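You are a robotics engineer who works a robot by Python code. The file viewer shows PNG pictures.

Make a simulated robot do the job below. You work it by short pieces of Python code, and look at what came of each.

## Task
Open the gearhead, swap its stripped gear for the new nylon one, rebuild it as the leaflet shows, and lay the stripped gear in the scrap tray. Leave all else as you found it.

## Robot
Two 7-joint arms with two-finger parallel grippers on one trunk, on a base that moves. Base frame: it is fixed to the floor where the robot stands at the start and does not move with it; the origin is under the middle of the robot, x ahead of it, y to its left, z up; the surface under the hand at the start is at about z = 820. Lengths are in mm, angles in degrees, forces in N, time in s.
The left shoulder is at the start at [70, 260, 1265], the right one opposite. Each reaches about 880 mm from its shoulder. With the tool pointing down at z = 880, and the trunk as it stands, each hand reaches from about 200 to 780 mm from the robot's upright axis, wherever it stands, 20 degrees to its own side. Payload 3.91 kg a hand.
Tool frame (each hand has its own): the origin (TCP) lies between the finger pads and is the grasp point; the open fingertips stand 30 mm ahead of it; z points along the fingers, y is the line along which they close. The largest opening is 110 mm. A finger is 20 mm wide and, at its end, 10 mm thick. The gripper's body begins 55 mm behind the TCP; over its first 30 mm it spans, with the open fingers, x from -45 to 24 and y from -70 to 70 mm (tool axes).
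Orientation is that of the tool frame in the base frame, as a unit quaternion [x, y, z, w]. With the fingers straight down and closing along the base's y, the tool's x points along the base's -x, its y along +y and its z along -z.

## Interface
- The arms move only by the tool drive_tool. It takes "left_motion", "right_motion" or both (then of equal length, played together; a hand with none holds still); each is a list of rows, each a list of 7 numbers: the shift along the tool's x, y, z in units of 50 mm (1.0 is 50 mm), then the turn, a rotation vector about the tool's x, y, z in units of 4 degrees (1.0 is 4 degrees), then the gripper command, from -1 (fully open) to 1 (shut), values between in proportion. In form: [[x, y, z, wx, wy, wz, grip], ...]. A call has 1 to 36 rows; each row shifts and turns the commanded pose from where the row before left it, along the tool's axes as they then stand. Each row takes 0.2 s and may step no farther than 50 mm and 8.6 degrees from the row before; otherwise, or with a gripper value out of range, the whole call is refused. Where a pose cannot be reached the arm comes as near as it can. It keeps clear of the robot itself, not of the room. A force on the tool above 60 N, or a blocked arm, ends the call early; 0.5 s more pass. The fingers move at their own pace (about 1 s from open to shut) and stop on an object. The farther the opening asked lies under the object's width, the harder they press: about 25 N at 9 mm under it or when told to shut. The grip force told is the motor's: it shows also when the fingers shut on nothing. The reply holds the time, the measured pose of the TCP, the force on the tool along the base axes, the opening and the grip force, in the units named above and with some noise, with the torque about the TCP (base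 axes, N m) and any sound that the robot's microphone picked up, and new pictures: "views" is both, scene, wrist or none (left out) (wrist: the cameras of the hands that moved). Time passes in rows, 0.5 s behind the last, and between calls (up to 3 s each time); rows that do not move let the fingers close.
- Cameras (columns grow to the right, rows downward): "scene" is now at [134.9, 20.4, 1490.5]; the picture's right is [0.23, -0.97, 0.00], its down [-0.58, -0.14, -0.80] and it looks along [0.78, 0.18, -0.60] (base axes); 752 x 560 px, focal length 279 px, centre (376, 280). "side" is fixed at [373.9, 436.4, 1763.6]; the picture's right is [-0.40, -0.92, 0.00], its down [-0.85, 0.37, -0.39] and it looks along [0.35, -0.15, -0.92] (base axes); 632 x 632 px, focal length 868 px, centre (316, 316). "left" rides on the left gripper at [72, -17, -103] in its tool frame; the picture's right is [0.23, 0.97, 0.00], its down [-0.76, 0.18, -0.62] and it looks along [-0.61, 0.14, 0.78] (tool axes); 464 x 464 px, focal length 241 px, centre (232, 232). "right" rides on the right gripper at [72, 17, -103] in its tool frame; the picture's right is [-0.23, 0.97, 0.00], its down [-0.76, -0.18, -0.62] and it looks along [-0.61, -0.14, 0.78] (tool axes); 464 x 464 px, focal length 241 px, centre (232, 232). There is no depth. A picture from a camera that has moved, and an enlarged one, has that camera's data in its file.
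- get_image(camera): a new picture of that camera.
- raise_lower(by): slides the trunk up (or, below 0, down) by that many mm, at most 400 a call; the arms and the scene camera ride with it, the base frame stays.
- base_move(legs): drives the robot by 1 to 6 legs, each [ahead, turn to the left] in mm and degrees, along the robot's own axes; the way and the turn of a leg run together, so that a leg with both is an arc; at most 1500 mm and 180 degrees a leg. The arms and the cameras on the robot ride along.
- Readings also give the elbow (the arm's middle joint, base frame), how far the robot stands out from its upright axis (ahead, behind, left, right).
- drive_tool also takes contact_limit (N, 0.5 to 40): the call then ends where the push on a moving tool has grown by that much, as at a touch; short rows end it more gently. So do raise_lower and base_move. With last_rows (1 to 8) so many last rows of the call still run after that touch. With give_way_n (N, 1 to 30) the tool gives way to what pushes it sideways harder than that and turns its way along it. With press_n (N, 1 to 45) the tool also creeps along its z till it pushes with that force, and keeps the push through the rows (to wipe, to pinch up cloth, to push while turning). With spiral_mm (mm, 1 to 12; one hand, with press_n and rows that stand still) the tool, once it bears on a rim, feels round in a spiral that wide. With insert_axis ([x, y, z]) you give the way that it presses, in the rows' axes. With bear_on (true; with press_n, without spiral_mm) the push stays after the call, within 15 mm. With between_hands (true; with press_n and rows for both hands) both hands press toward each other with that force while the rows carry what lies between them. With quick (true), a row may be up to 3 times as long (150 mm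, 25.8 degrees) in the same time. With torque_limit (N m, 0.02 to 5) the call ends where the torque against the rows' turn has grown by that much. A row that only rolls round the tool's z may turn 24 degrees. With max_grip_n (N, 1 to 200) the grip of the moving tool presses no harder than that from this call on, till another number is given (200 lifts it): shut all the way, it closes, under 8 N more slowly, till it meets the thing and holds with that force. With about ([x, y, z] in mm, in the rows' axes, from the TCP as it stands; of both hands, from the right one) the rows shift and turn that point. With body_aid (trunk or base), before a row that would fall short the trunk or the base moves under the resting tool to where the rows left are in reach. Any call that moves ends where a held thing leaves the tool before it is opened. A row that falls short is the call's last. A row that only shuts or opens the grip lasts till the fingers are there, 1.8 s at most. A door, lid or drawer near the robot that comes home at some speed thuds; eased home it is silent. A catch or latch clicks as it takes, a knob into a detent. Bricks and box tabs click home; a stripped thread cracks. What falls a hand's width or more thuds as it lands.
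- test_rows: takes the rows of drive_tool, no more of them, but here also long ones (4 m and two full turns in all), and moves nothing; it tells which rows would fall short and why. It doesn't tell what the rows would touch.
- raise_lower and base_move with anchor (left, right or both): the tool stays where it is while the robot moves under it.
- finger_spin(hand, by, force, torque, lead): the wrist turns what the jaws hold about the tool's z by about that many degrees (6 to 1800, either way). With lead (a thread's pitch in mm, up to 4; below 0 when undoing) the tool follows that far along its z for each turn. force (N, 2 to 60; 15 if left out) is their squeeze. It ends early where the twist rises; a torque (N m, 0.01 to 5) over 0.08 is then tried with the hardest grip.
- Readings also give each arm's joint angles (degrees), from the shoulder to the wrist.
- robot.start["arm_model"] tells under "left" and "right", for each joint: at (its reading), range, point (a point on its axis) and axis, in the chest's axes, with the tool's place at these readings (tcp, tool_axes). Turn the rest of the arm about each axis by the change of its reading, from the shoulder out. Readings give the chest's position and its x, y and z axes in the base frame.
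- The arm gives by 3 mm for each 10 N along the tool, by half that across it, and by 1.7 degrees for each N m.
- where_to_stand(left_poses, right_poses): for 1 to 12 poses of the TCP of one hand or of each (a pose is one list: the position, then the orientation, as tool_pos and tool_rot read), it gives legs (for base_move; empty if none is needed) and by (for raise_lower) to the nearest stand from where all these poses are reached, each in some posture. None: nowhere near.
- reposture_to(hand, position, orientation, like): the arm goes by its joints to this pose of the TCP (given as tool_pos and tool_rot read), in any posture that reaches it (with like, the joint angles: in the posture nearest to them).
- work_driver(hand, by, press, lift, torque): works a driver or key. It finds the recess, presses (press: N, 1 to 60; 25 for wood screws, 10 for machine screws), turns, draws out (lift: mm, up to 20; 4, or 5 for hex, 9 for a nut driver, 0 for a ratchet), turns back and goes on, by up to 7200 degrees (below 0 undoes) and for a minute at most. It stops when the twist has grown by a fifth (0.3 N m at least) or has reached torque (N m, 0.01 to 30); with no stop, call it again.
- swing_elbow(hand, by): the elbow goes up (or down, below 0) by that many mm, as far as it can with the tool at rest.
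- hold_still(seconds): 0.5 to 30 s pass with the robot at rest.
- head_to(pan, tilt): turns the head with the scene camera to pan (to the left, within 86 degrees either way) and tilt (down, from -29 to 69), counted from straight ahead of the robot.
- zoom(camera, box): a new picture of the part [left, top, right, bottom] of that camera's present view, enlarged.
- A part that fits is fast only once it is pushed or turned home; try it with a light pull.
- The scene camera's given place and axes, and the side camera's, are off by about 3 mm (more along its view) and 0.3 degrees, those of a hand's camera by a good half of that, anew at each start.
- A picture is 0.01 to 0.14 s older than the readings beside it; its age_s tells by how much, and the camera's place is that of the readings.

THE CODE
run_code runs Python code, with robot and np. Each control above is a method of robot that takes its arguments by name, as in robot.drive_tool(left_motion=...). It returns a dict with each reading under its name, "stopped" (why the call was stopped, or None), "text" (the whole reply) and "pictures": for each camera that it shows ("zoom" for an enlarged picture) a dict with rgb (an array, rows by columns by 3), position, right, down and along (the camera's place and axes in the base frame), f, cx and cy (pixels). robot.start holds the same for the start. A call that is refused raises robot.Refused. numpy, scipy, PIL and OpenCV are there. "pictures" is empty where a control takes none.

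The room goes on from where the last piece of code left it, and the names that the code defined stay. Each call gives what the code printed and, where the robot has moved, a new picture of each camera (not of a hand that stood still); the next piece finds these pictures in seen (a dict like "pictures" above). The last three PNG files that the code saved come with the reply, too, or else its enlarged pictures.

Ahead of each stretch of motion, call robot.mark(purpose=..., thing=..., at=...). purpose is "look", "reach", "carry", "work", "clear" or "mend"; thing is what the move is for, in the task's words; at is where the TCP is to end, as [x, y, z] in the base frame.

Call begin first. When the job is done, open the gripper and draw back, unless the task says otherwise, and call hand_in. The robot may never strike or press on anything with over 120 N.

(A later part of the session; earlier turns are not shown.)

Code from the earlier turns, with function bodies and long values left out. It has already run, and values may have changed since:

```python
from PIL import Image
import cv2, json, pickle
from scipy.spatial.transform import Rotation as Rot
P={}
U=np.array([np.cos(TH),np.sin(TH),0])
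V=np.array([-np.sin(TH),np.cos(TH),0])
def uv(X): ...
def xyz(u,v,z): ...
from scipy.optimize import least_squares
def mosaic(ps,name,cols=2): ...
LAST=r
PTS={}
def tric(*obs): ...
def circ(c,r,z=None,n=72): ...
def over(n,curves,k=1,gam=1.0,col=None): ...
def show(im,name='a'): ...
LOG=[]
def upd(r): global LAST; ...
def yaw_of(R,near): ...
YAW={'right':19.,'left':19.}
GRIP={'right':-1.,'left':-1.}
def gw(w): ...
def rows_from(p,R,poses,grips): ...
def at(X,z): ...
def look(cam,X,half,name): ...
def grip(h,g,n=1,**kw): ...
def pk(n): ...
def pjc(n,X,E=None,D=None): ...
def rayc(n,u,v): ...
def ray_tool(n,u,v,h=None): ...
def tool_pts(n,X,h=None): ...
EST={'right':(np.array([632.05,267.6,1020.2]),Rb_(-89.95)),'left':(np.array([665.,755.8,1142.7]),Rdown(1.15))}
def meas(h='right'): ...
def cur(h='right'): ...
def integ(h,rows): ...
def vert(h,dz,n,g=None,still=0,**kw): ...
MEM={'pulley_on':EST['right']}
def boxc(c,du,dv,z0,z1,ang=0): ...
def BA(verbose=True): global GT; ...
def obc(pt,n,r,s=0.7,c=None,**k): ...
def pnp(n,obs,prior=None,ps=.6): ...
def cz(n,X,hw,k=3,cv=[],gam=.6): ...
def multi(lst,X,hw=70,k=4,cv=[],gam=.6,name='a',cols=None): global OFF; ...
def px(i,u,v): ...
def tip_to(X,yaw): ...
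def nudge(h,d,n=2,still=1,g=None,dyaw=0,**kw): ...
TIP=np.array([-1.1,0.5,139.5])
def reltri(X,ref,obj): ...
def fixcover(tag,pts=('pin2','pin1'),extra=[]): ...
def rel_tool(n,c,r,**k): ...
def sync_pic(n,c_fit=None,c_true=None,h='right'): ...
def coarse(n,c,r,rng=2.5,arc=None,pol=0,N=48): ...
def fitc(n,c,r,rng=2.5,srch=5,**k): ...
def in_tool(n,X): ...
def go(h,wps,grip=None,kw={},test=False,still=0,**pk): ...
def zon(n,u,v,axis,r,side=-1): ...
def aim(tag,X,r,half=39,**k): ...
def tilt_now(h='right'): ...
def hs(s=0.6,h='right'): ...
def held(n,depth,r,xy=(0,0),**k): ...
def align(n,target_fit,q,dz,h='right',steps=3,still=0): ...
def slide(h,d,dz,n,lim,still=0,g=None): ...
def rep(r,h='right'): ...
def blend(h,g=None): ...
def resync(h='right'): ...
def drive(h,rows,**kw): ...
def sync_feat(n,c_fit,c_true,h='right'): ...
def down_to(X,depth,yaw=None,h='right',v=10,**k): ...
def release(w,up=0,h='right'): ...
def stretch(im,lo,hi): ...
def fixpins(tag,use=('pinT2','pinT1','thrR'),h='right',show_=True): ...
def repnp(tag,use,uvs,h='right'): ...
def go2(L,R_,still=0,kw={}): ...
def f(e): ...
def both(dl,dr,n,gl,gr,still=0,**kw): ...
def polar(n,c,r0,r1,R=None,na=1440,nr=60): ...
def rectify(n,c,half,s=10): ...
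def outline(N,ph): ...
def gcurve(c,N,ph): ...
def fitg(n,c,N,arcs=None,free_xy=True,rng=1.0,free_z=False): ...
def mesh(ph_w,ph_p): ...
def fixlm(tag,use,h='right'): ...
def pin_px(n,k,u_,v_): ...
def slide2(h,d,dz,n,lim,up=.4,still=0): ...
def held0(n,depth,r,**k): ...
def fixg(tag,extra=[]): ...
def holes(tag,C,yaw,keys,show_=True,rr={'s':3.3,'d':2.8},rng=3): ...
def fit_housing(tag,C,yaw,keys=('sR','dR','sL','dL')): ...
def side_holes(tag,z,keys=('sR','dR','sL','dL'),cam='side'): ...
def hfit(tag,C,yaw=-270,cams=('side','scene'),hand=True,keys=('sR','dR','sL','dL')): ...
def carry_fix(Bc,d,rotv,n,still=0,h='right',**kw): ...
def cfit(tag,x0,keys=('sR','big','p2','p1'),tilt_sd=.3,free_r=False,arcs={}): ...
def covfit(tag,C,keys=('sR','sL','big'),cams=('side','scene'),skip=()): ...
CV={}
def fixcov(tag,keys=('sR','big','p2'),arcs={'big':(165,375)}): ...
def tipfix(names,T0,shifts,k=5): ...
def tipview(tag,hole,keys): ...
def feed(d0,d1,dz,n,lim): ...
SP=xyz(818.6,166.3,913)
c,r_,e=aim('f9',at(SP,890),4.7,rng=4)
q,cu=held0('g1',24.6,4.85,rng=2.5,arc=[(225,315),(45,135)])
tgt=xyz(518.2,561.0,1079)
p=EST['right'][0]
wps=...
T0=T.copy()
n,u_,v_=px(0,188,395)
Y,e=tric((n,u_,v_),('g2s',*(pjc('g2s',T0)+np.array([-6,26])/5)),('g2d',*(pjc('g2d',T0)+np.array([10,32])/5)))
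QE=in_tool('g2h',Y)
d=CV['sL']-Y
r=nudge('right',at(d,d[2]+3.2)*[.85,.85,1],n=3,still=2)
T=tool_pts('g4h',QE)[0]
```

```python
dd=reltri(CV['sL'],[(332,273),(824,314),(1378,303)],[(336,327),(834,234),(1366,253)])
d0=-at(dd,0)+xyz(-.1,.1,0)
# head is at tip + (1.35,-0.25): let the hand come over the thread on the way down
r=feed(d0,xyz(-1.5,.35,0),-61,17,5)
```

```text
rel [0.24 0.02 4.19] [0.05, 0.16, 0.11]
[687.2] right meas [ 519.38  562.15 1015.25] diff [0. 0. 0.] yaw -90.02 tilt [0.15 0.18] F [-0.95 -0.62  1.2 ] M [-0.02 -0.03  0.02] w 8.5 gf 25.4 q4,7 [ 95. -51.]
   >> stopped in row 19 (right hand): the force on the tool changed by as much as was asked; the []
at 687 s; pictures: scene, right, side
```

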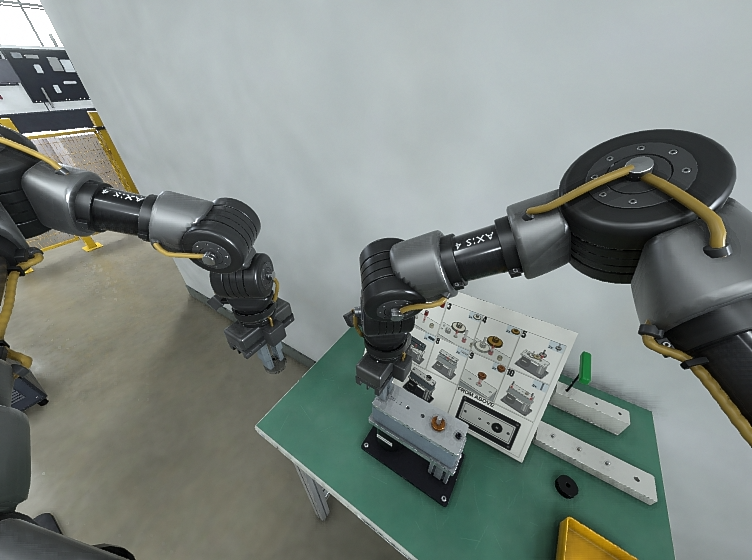

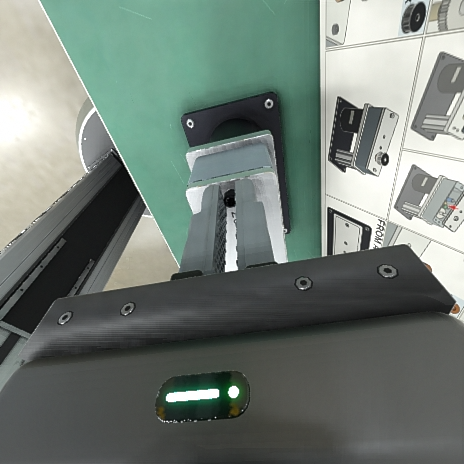

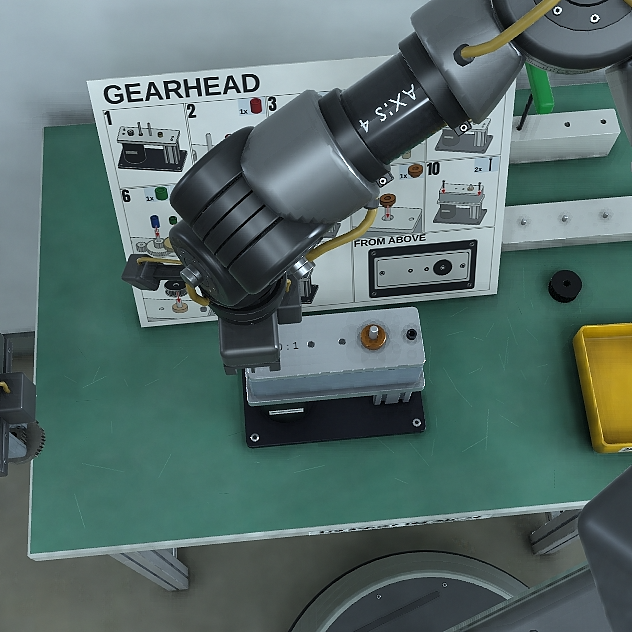

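```python
robot.mark(purpose='work',thing='left cover screw',at=list(map(float,xyz(518.5,562.1,1012))))
r=nudge('right',xyz(-.5,-.4,-.2),n=1,still=0)
r=upd(robot.finger_spin(hand='right',by=1260,lead=1.0));resync();rep(r)
X=xyz(518.5,562.1,988);look('right',X,39,'g5')
q,cu=held0('g5',24.7,4.85,rng=2.5,arc=[(225,315),(45,135)])
show(over('g5',[cu],2,.6),'a')
```

```text
[687.6] right meas [ 519.32  562.15 1015.27] diff [0.43 0.4  0.22] yaw -90.03 tilt [0.2  0.17] F [1.14 0.37 2.5 ] M [-0.01 -0.01 -0.05] w 8.5 gf 24.9 q4,7 [ 95. -51.]
[753.0] right meas [ 518.63  562.12 1011.65] diff [0. 0. 0.] yaw -270.32 tilt [0.   0.23] F [ 0.25 -0.44  0.9 ] M [ 0.   -0.01  0.01] w 15.8 gf 0.1 q4,7 [ 89. 120.]
   >>  ['fingers rolled: 1260.0', 'strokes: 8']
held at depth 24.7 [-0.08  0.14 24.7 ] r 4.77 e 0.03
   on y=0: [-0.66  0.   25.69] scale 1.0076
at 753 s; pictures: scene, right, side, a.png
```

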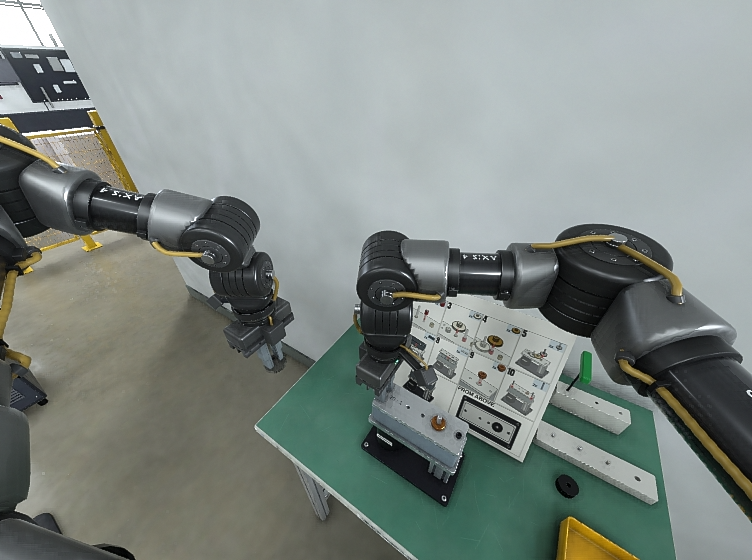

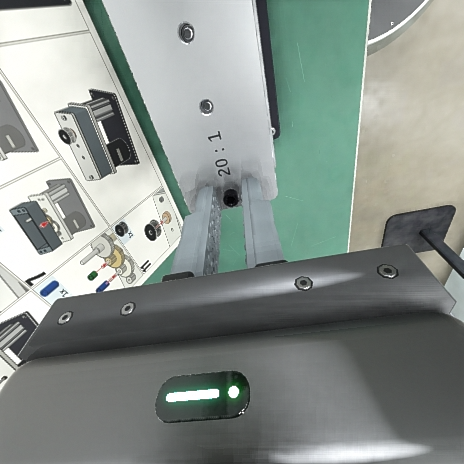

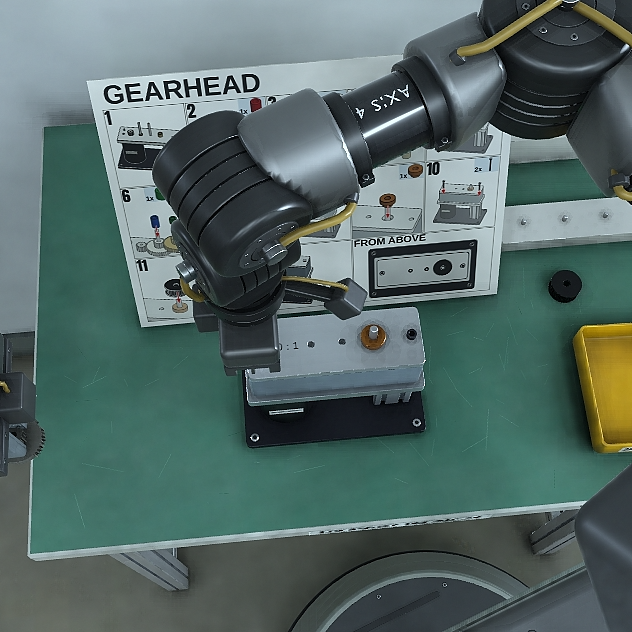

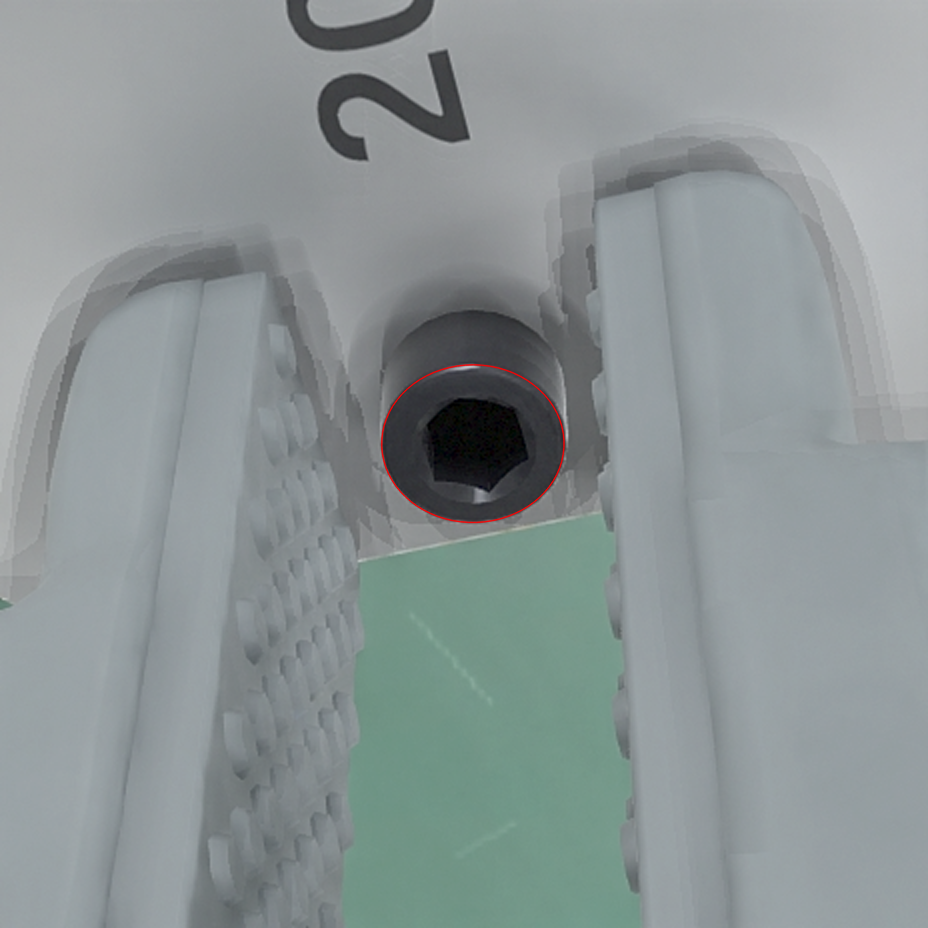

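```python
KG=xyz(818.5,227.2,962.5)
look('scene',KG-[0,0,30],50,'g6s')
def boxc(c,lu,lv,z): return np.array([c+U*a*lu+V*b*lv+[0,0,z-c[2]] for a,b in((1,1),(1,-1),(-1,-1),(-1,1),(1,1))])
show(over('g6s',[boxc(KG,42,9,962),boxc(KG,42,9,942),np.array([at(KG,871),at(KG,942)])],1,.8),'a')
print({k:(uv(v[0]) if isinstance(v,tuple) else v) for k,v in MEM.items() if k.startswith('key')},TIP)
for L in LOG:
    if 'right_width' in L and L['clock']<33: print(L['clock'],uv(L['right_tool_pos']).round(1),L['right_width'])
for L in LOG:
    if 'turned' in L['text']: print(L['text'][-400:])
```

```text
{'key': array([818.24, 227.1 , 962.64]), 'key_meas': array([817.78, 226.91, 963.28]), 'key2': array([816.81, 226.5 , 963.61])} [ -1.1   0.5 139.5]
13.6 [ 521.3  449.4 1055. ] 53.6
15.1 [ 518.9  450.  1020.7] 53.6
16.0 [ 518.4  450.1 1020.7] 35.2
18.8 [ 519.1  447.6 1045.3] 35.2
24.4 [620.7 199.2 856.7] 35.2
26.7 [620.6 200.4 849.2] 35.2
27.2 [619.8 197.9 848.6] 45.9
31.0 [ 819.9  228.1 1014. ] 46.0
32.5 [818.9 226.8 962.5] 34.5
t_joint angles: [120.2, 10.9, -99.2, 124.2, -69.9, 23.1, -90.8]
right_elbow: [640.3, -2.0, 1454.0]
trunk travel left (down, up): [-776.0, 164.0]
robot x, y, heading: [234.2, 290.6, 1.2]
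stands out: [493.0, 284.0, 620.0, 373.0]
chest position: [236.2, 290.2, 1265.0]
chest axes: [[0.9998, 0.0211, -0.0001], [-0.0211, 0.9998, -0.0002], [0.0001, 0.0002, 1.0]]
head pan, tilt: [13.3, 36.8]
turned: -359.0
_joint angles: [129.0, -12.6, -115.4, 96.9, -50.4, 32.9, 12.7]
right_elbow: [597.8, 149.5, 1486.0]
trunk travel left (down, up): [-777.0, 163.0]
robot x, y, heading: [234.2, 290.6, 1.2]
stands out: [533.0, 284.0, 620.0, 328.0]
chest position: [234.6, 289.5, 1267.1]
chest axes: [[0.9998, 0.0211, -0.0002], [-0.0211, 0.9998, -0.0002], [0.0002, 0.0002, 1.0]]
head pan, tilt: [13.3, 36.8]
turned: -269.0
at 753 s; pictures: a.png
```

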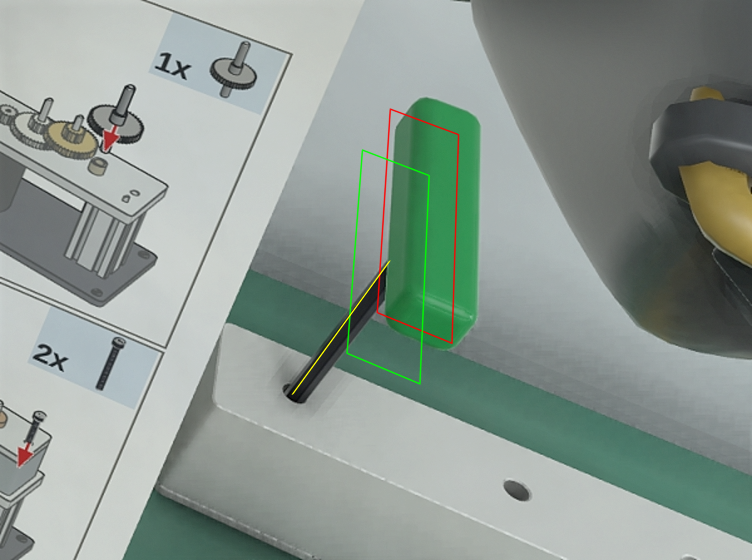

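```python
robot.mark(purpose='reach',thing='hex key',at=list(map(float,KG)))
p=EST['right'][0];GRIP['right']=gw(17)
wps=[(at(p,1058),-270),(xyz(545,420,1062),-285),(xyz(690,195,1060),-340),(xyz(790,168,1040),-360),(xyz(819,205,1022),-360),(xyz(819,226,1012),-360)]
r=go('right',wps,grip=gw(40),gat=.3,fillet=[16,50,50,25,12],still=3)
look('right',at(KG,965),110,'g7');look('side',at(KG,965),70,'g7d');look('scene',KG-[0,0,30],50,'g7s')
cv=[boxc(KG,42,9,972),boxc(KG,42,9,952),np.array([at(KG,871),at(KG,952)])]
show(over('g7',cv,2,.8),'a');show(over('g7d',cv,1,.8),'b')
```

```text
[758.1] right meas [ 819.06  224.58 1014.84] diff [ 0.01 -0.28  0.57] yaw -360.00 tilt [-0.31 -0.27] F [ 0.04  0.54 -0.6 ] M [0.02 0.01 0.  ] w 39.7 gf 0.0 q4,7 [ 78. 154.]
at 758 s; pictures: scene, right, side, a.png, b.png
```

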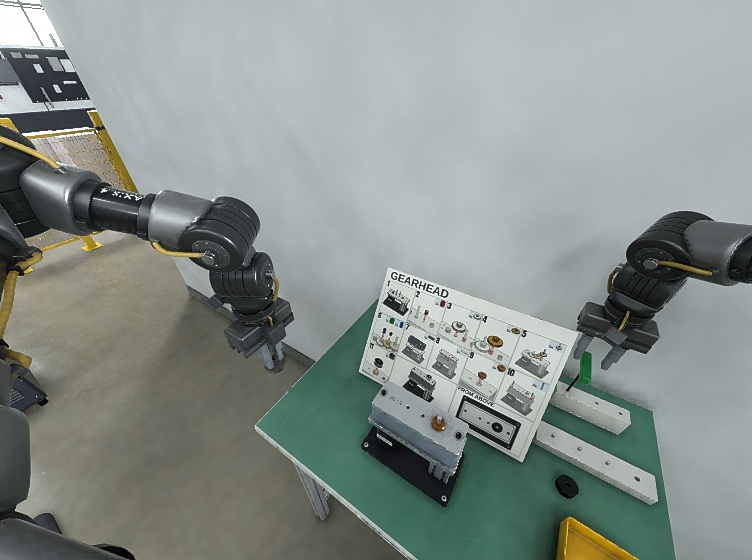

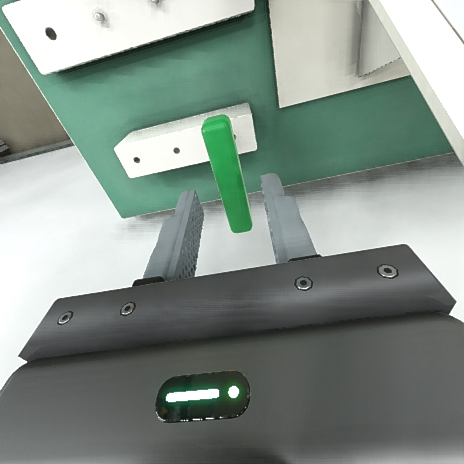

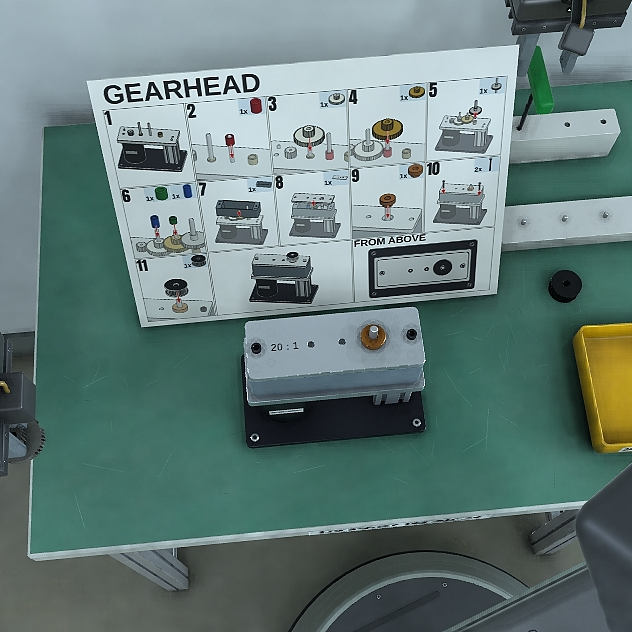

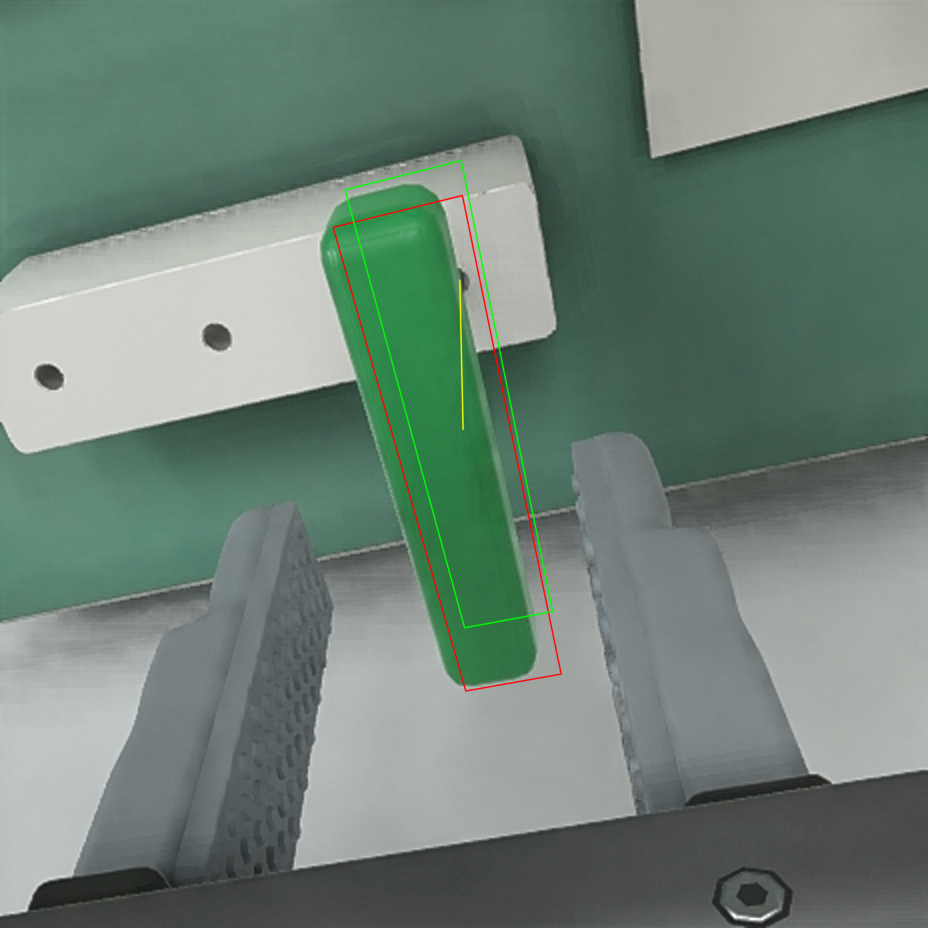

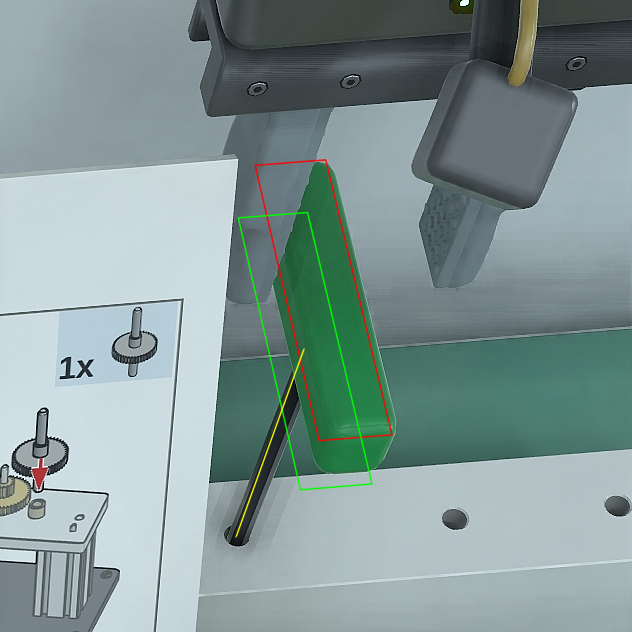

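```python
sph=np.array([[np.cos(a)*np.cos(b),np.sin(a)*np.cos(b),np.sin(b)] for a in np.linspace(0,2*np.pi,16,endpoint=False) for b in np.linspace(-np.pi/2,np.pi/2,9)])
def handle_pts(x,hl=(42,9,10),rr=3.):
    c=xyz(*x[:3]);lean=c-at(PTS['keyhole'],847);z=lean/np.linalg.norm(lean);a=Rot.from_euler('z',x[3],degrees=True).apply(U);a-=z*(a@z);a/=np.linalg.norm(a);b=np.cross(z,a)
    cs=np.array([c+i*(hl[0]-rr)*a+j*(hl[1]-rr)*b+k*(hl[2]-rr)*z for i in(-1,1) for j in(-1,1) for k in(-1,1)])
    return (cs[:,None]+rr*sph[None]).reshape(-1,3)
def green_edge(n,seed):
    im=P[n]['rgb'].astype(float);m=((im[...,1]>1.45*im[...,2])&(im[...,1]>1.7*im[...,0])&(im[...,1]>70)).astype(np.uint8)
    m=cv2.morphologyEx(m,cv2.MORPH_CLOSE,np.ones((7,7),np.uint8));m=cv2.morphologyEx(m,cv2.MORPH_OPEN,np.ones((5,5),np.uint8))
    nl,lab=cv2.connectedComponents(m);q=pjc(n,seed).astype(int);m=(lab==lab[q[1],q[0]]).astype(np.uint8)
    return max(cv2.findContours(m,cv2.RETR_EXTERNAL,cv2.CHAIN_APPROX_NONE)[0],key=len)[::3,0]+.5
E={n:green_edge(n,xyz(818.5,225,965)) for n in('g7','g7s')}
def f(x):
    r=[]
    for n in E:
        h=cv2.convexHull(pjc(n,handle_pts(x,hl=x[4:7],rr=x[7])).astype(np.float32));r+=[cv2.pointPolygonTest(h,(float(a),float(b)),True)-.5 for a,b in E[n]]
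    return np.r_[r,(x[4:7]-[42,9,10])*4,(x[2]-962.5)*4]
s=least_squares(f,[819,225,962.5,0,42,9,10,3],loss='cauchy',diff_step=None,x_scale=1,jac=lambda x:np.stack([(f(x+d)-f(x-d))/.2 for d in np.eye(8)*.1],1));xk=s.x;print(xk,np.median(abs(s.fun)))
ims=[]
for n in E:
    im=over(n,[],1,.8);h=cv2.convexHull(pjc(n,handle_pts(xk,hl=xk[4:7],rr=xk[7])).astype(np.float32));cv2.polylines(im,[np.round(h).astype(np.int32)],True,(255,0,0),1);ims.append(im[:464,:])
Image.fromarray(np.hstack(ims)).save('a.png');print(in_tool('g7',xyz(*xk[:3])))
```

```text
[820.72 223.37 961.44  -0.27  43.82   8.5    9.99   4.95] 0.5461563744914553
[-1.64 -0.55 52.45]
at 758 s; pictures: a.png
```

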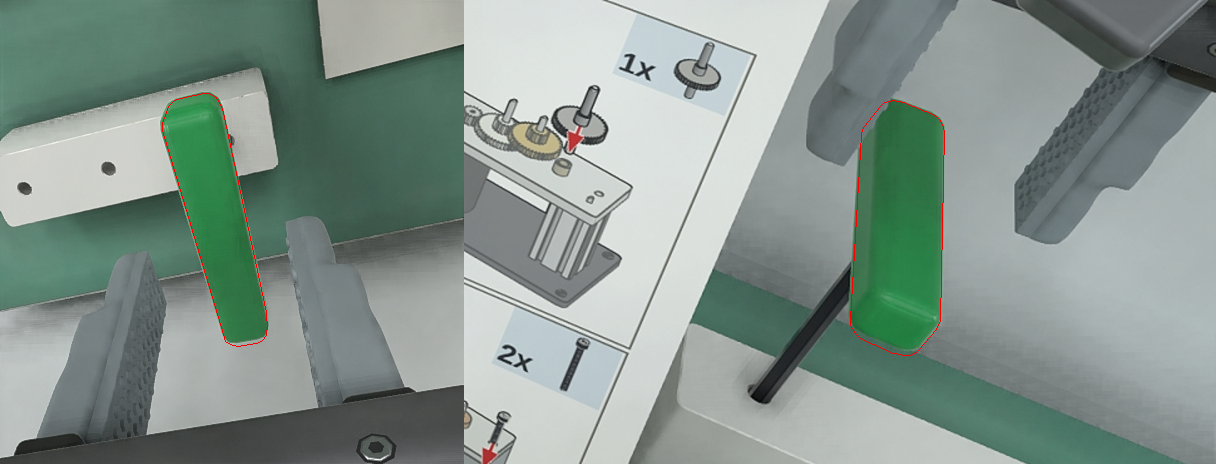

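```python
obs=[]
for k in('hole1','hole2'):
    n='g8'+k;X=PTS[k]-[0,0,.3];look('right',X,39,n);c,r_,e=fitc(n,X,3.7,pol=1,rng=3);print(k,uv(c-X),r_,e);obs.append((X,n,*pjc(n,c)))
t,R=pnp('g7',obs,prior=(EST['right'][0]+np.array(LAST['right_tool_pos']))/2);EST['right']=(t,EST['right'][1])
s=least_squares(f,xk,loss='cauchy',jac=lambda x:np.stack([(f(x+d)-f(x-d))/.2 for d in np.eye(8)*.1],1));xk=s.x;print(xk,np.median(abs(s.fun)))
mosaic([cz(n,X,60,3,[circ(X,3.7)],gam=.8)[0] for X,n,_,_ in obs],'c.png')
```

```text
hole1 [-0.04 -0.92  0.  ] 3.471469457429316 0.06706683688395265
hole2 [ 0.12 -0.71  0.  ] 3.3711190798667867 0.025747865039651208
pnp d [ 0.19  0.82  0.54  0.04  0.   -0.02] res [ 0.7  0.2 -0.6 -0.5] tool uv [ 818.6   225.   1014.39]
[818.18 224.56 964.67   0.18  41.87   8.46   9.57   4.44] 0.40933088687229313
at 758 s; pictures: c.png
```

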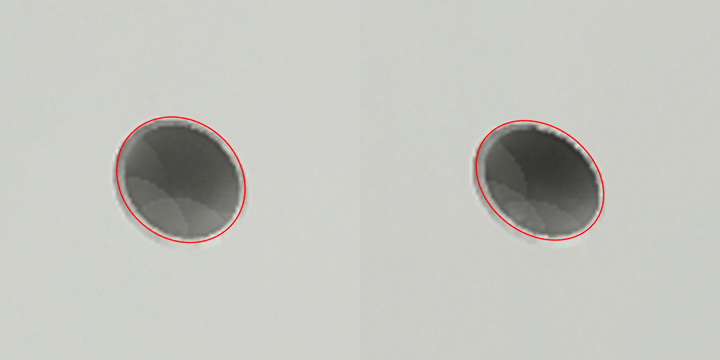

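```python
r=go('right',[(xyz(818.9,226.0,1000),-360),(xyz(818.7,226.4,963),-360)],grip=gw(34),v=16)
r=grip('right',1.0,max_grip_n=200)
```

```text
[759.7] right meas [818.2  227.04 964.43] diff [-0.5   0.64  1.43] yaw -360.06 tilt [0.22 0.07] F [-0.51 -0.69  0.4 ] M [ 0.03  0.01 -0.02] w 34.1 gf 0.0 q4,7 [ 76. 154.]
[760.4] right meas [818.62 228.01 963.29] diff [-0.08  1.61  0.29] yaw -359.99 tilt [0.18 0.13] F [-0.38 -0.12  0.1 ] M [ 0.01 -0.01  0.  ] w 17.3 gf 24.9 q4,7 [ 76. 154.]
at 760 s; pictures: scene, right, side
```

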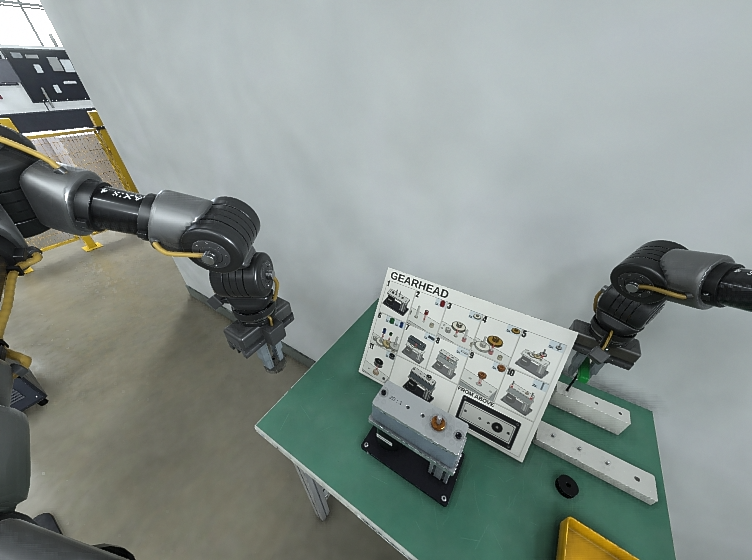

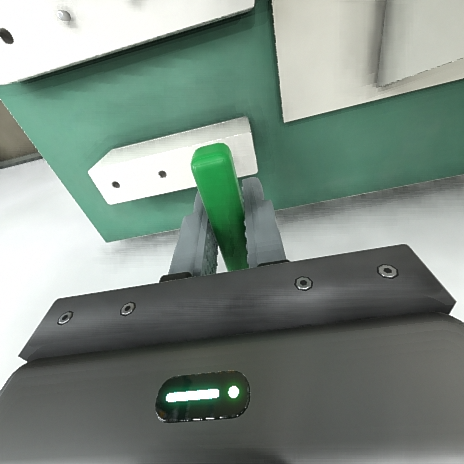

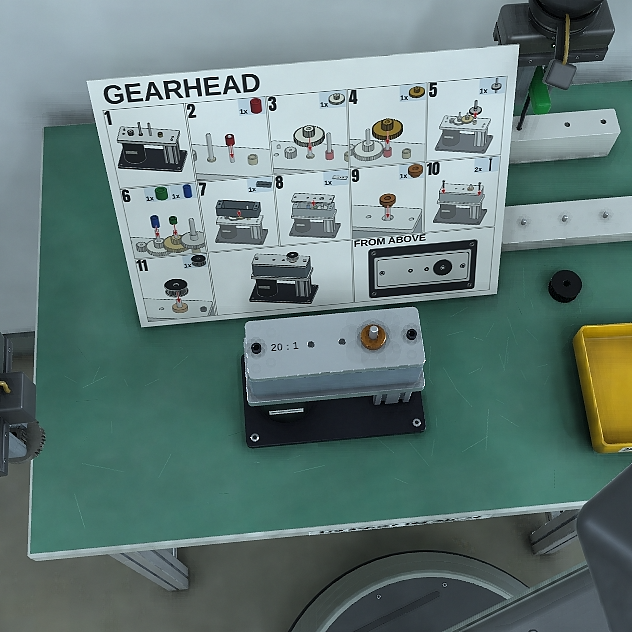

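```python
YK=-130
tgt=tip_to(at(PTS['scrR'],995.5),YK)
robot.mark(purpose='carry',thing='hex key to the right screw',at=list(map(float,tgt)))
r=vert('right',56,7,contact_limit=10)
assert not r['stopped']
wps=[(xyz(812,190,1035),-360),(xyz(770,168,1075),-345),(xyz(650,215,1150),-265),(xyz(535,375,1162),-155),(at(tgt,1155),YK-3),(tgt,YK)]
go('right',wps,fillet=[15,25,60,30,10],test=True)
r=go('right',wps,fillet=[15,25,60,30,10],still=3)
def keyview(tag,X):
    look('right',X+[0,0,4],39,tag+'h');look('scene',X,31,tag+'s');look('side',X,53,tag+'d');T=tool_pts(tag+'h',TIP)[0];print('tip model',uv(T))
    multi([tag+'h',tag+'s',tag+'d'],X+[0,0,4],hw=55,k=5,cv=[circ(X,4.7),circ(T,2.7)],gam=.5);return T
T=keyview('h1',PTS['scrR']+[0,0,.3])
```

```text
[763.1] right meas [ 819.36  225.44 1019.32] diff [ 0.66 -0.96  0.32] yaw -360.04 tilt [-0.19  0.05] F [ 0.53 -0.98 -0.1 ] M [ 0.   -0.01  0.  ] w 17.3 gf 24.3 q4,7 [ 77. 153.]
32 every row is in reach
[770.2] right meas [ 519.99  414.07 1134.37] diff [ 0.22  0.18 -0.13] yaw -129.99 tilt [0.14 0.07] F [ 0.25 -0.44  1.1 ] M [0.1  0.01 0.01] w 17.3 gf 24.4 q4,7 [124.  -5.]
tip model [519.18 413.22 995.24]
at 770 s; pictures: scene, right, side, a.png
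```

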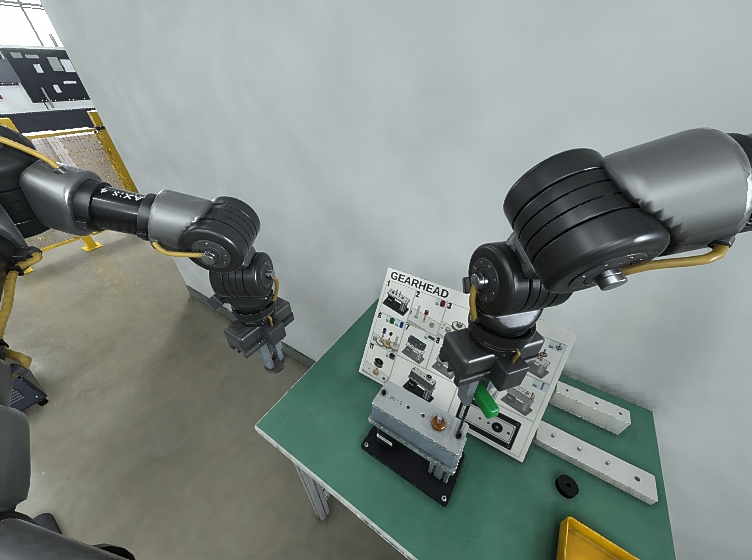

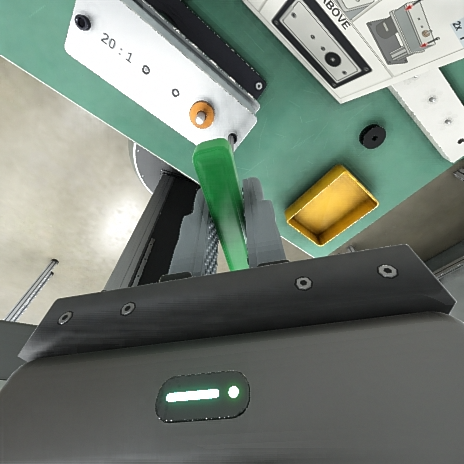

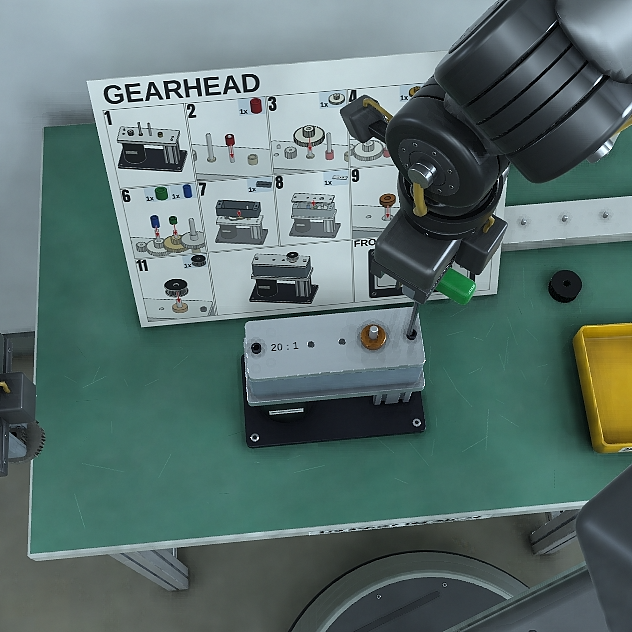

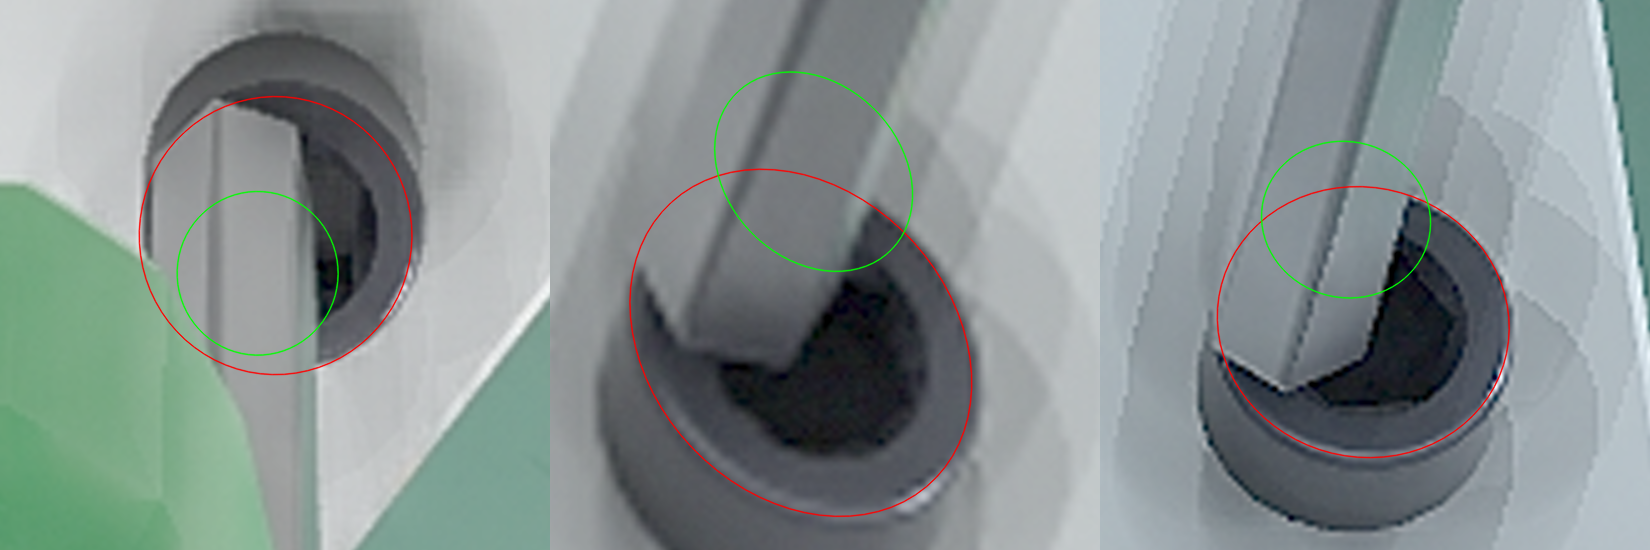

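```python
X=PTS['scrR']+[0,0,.3]
dd=reltri(X,[(283,220),(803,345),(1365,322)],[(235,185),(745,282),(1293,318)])
Y,e=tric(px(0,235,185),px(1,745,282),px(2,1293,318));print(uv(Y),e,in_tool('h1h',Y))
Hd,e=tric(px(0,283,220),px(1,803,345),px(2,1365,322));print(uv(Hd),e)
look('right',tool_pts('h1h',[0,0,0])[0],110,'h2')
cv=[tool_pts('h2',[[a*42,b*8.7,z] for a,b in((1,1),(1,-1),(-1,-1),(-1,1),(1,1))]) for z in(-10,10)]
show(over('h2',cv,2,.8),'b')
```

```text
rel [0.18 2.18 0.82] [0.02, 0.27, 0.26]
[519.12 414.08 987.55] [0.08, 0.28, 0.21] [ -0.48  -0.07 147.19]
[518.94 411.89 986.73] [0.08, 0.04, 0.1]
at 770 s; pictures: b.png
```

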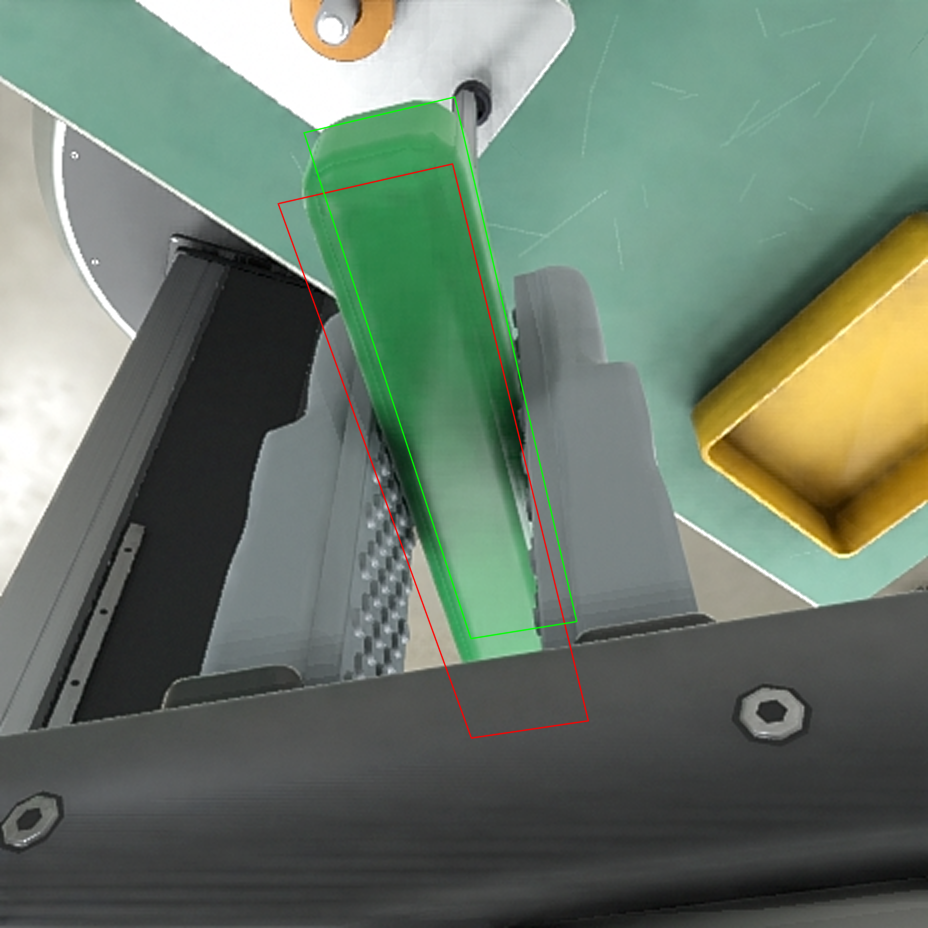

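```python
TIP=np.array([-.48,-.07,147.2])
p,R=EST['right']
r=drive('right',rows_from(p,R,[(p+[0,0,2.5],R),(p+xyz(-.1,-1.2,4.2),R),(p+xyz(-.2,-2.1,4.5),R)],[1.]*3)+[[0,0,0,0,0,0,1.]]);rep(r)
T=keyview('h3',X)
```

```text
[771.2] right meas [ 518.94  411.78 1140.25] diff [-0.63 -0.01  1.25] yaw -130.07 tilt [ 0.07 -0.03] F [ 0.79 -0.16 -0.5 ] M [0. 0. 0.] w 17.3 gf 24.9 q4,7 [125.  -5.]
tip model [518.71 411.93 993.5 ]
at 771 s; pictures: scene, right, side, a.png
```

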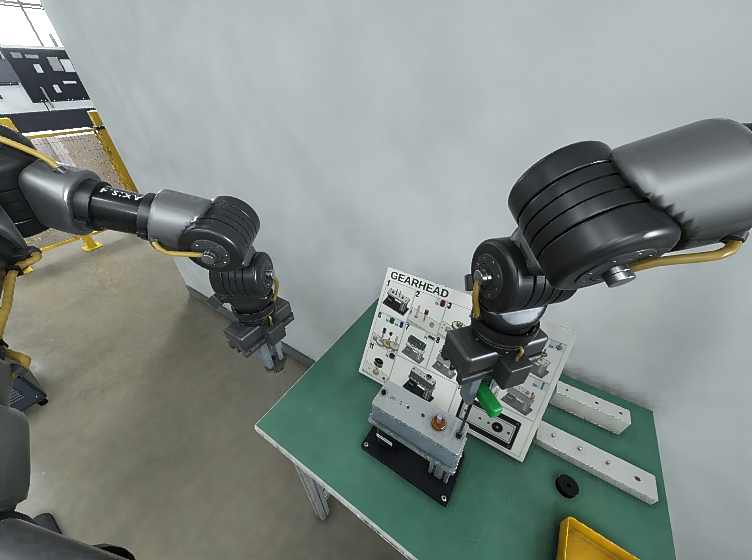

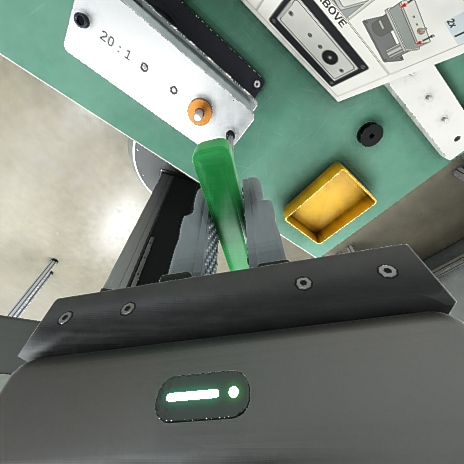

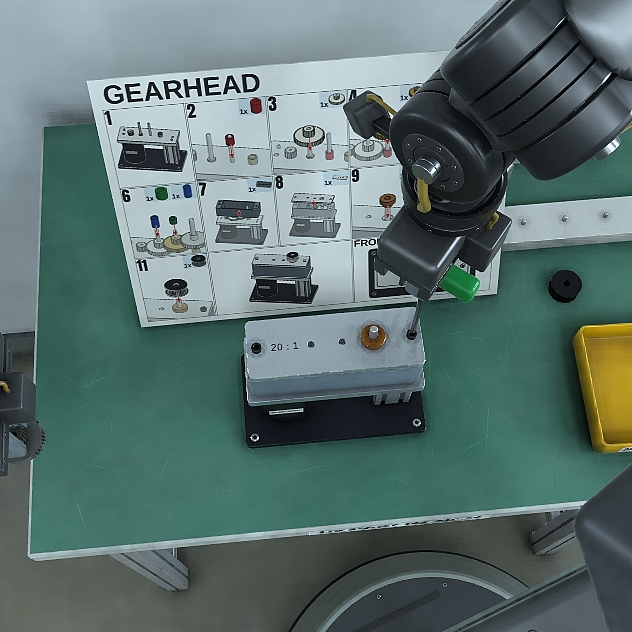

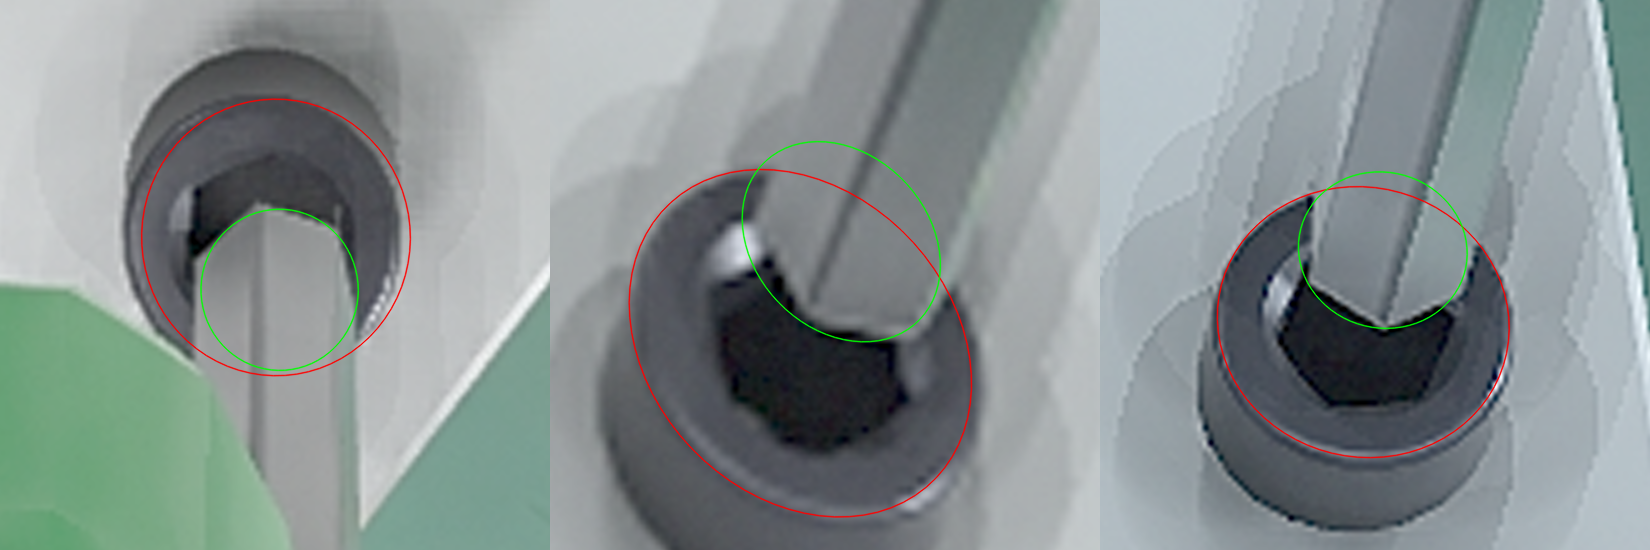

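```python
robot.mark(purpose='work',thing='right cover screw with the hex key',at=list(map(float,tip_to(at(PTS['scrR'],984),YK))))
r=upd(robot.work_driver(hand='right',by=720,press=10,lift=5));resync();rep(r);print(r['text'][-900:])
```

```text
[809.1] right meas [ 518.77  413.38 1129.85] diff [0. 0. 0.] yaw -139.40 tilt [-0.32  0.04] F [ 0.28 -0.86 -0.3 ] M [-0.02  0.03  0.04] w 17.3 gf 24.4 q4,7 [124.   4.]
   >> the twist has grown ['turned: 102.0']
_tool_pos: [662.6, 604.8, 1039.6]
left_tool_rot: [0.808, 0.59, 0.001, -0.002]
left_force: [0.7, 0.4, 0.0]
left_moment: [0.01, 0.03, -0.01]
left_width: 14.0
left_grip_force: 25.1
left_joint angles: [119.8, 43.4, -124.9, 125.9, -67.0, 9.5, 59.0]
left_elbow: [554.6, 799.7, 1391.3]
right_tool_pos: [620.3, 233.5, 1130.2]
right_tool_rot: [0.981, 0.196, -0.001, 0.003]
right_force: [0.0, -0.9, -0.3]
right_moment: [-0.01, 0.04, 0.04]
right_width: 17.3
right_grip_force: 24.4
right_joint angles: [121.1, 10.6, -98.9, 124.4, -70.0, 23.6, 4.2]
right_elbow: [635.5, -2.1, 1451.0]
trunk travel left (down, up): [-772.0, 168.0]
robot x, y, heading: [234.2, 290.5, 1.2]
stands out: [495.0, 284.0, 581.0, 371.0]
chest position: [236.2, 290.5, 1261.8]
chest axes: [[0.9998, 0.0211, -0.0002], [-0.0211, 0.9998, -0.0002], [0.0002, 0.0002, 1.0]]
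head pan, tilt: [13.3, 36.8]
turned: 102.0
stopped: the twist has grown
at 809 s; pictures: scene, right, side
```

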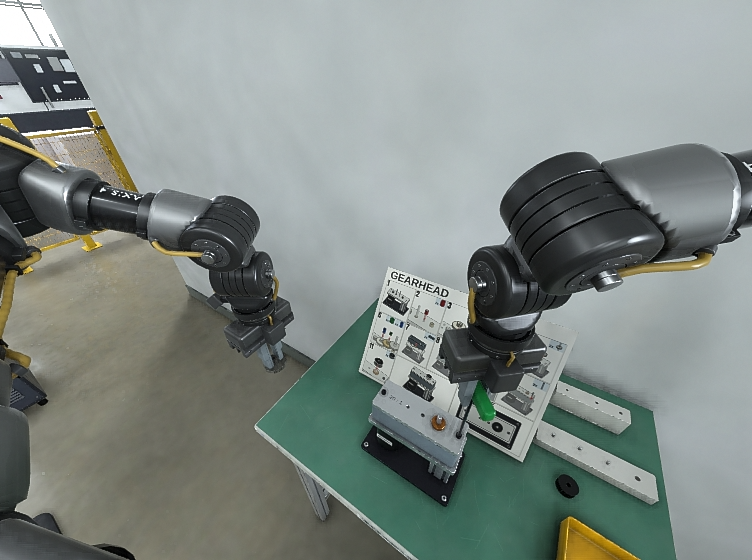

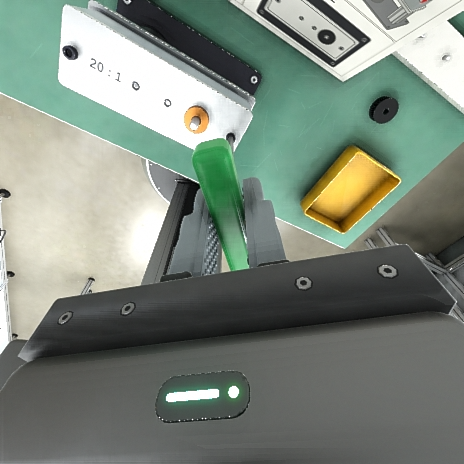

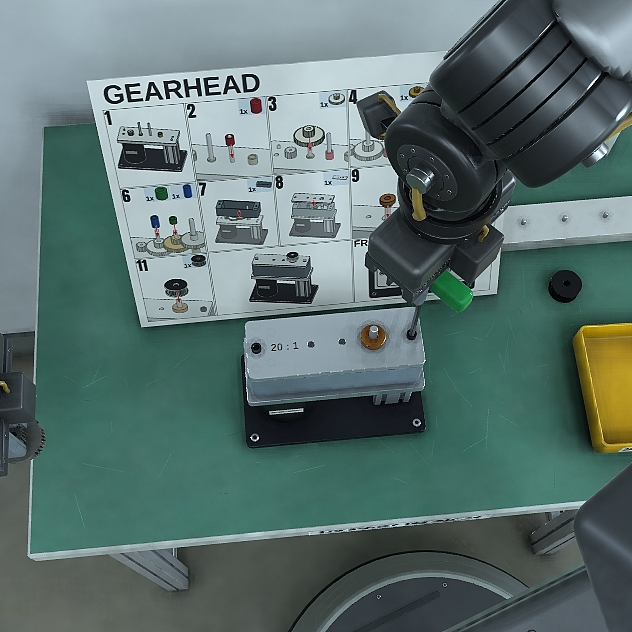

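```python
def snug(lim=.45,n=16,step=2.):
    y0=yaw_of(meas()[1],YAW['right'])
    rows=[[0,0,0,0,0,step/4,1.]]*n
    r=upd(robot.drive_tool(right_motion=rows,torque_limit=lim,about=[float(a) for a in TIP]));resync();rep(r);print('turned',y0-YAW['right']);return r
r=snug()
```

```text
[811.9] right meas [ 519.88  413.38 1130.  ] diff [0. 0. 0.] yaw -151.95 tilt [-0.26  0.09] F [ 0.44 -0.07 -1.  ] M [0.   0.03 0.17] w 17.3 gf 25.1 q4,7 [124.  17.]
   >> stopped in row 8 (right hand): the torque grew by the amount asked; the commanded pose is  []
turned 12.552383348654956
at 812 s; pictures: scene, right, side
```

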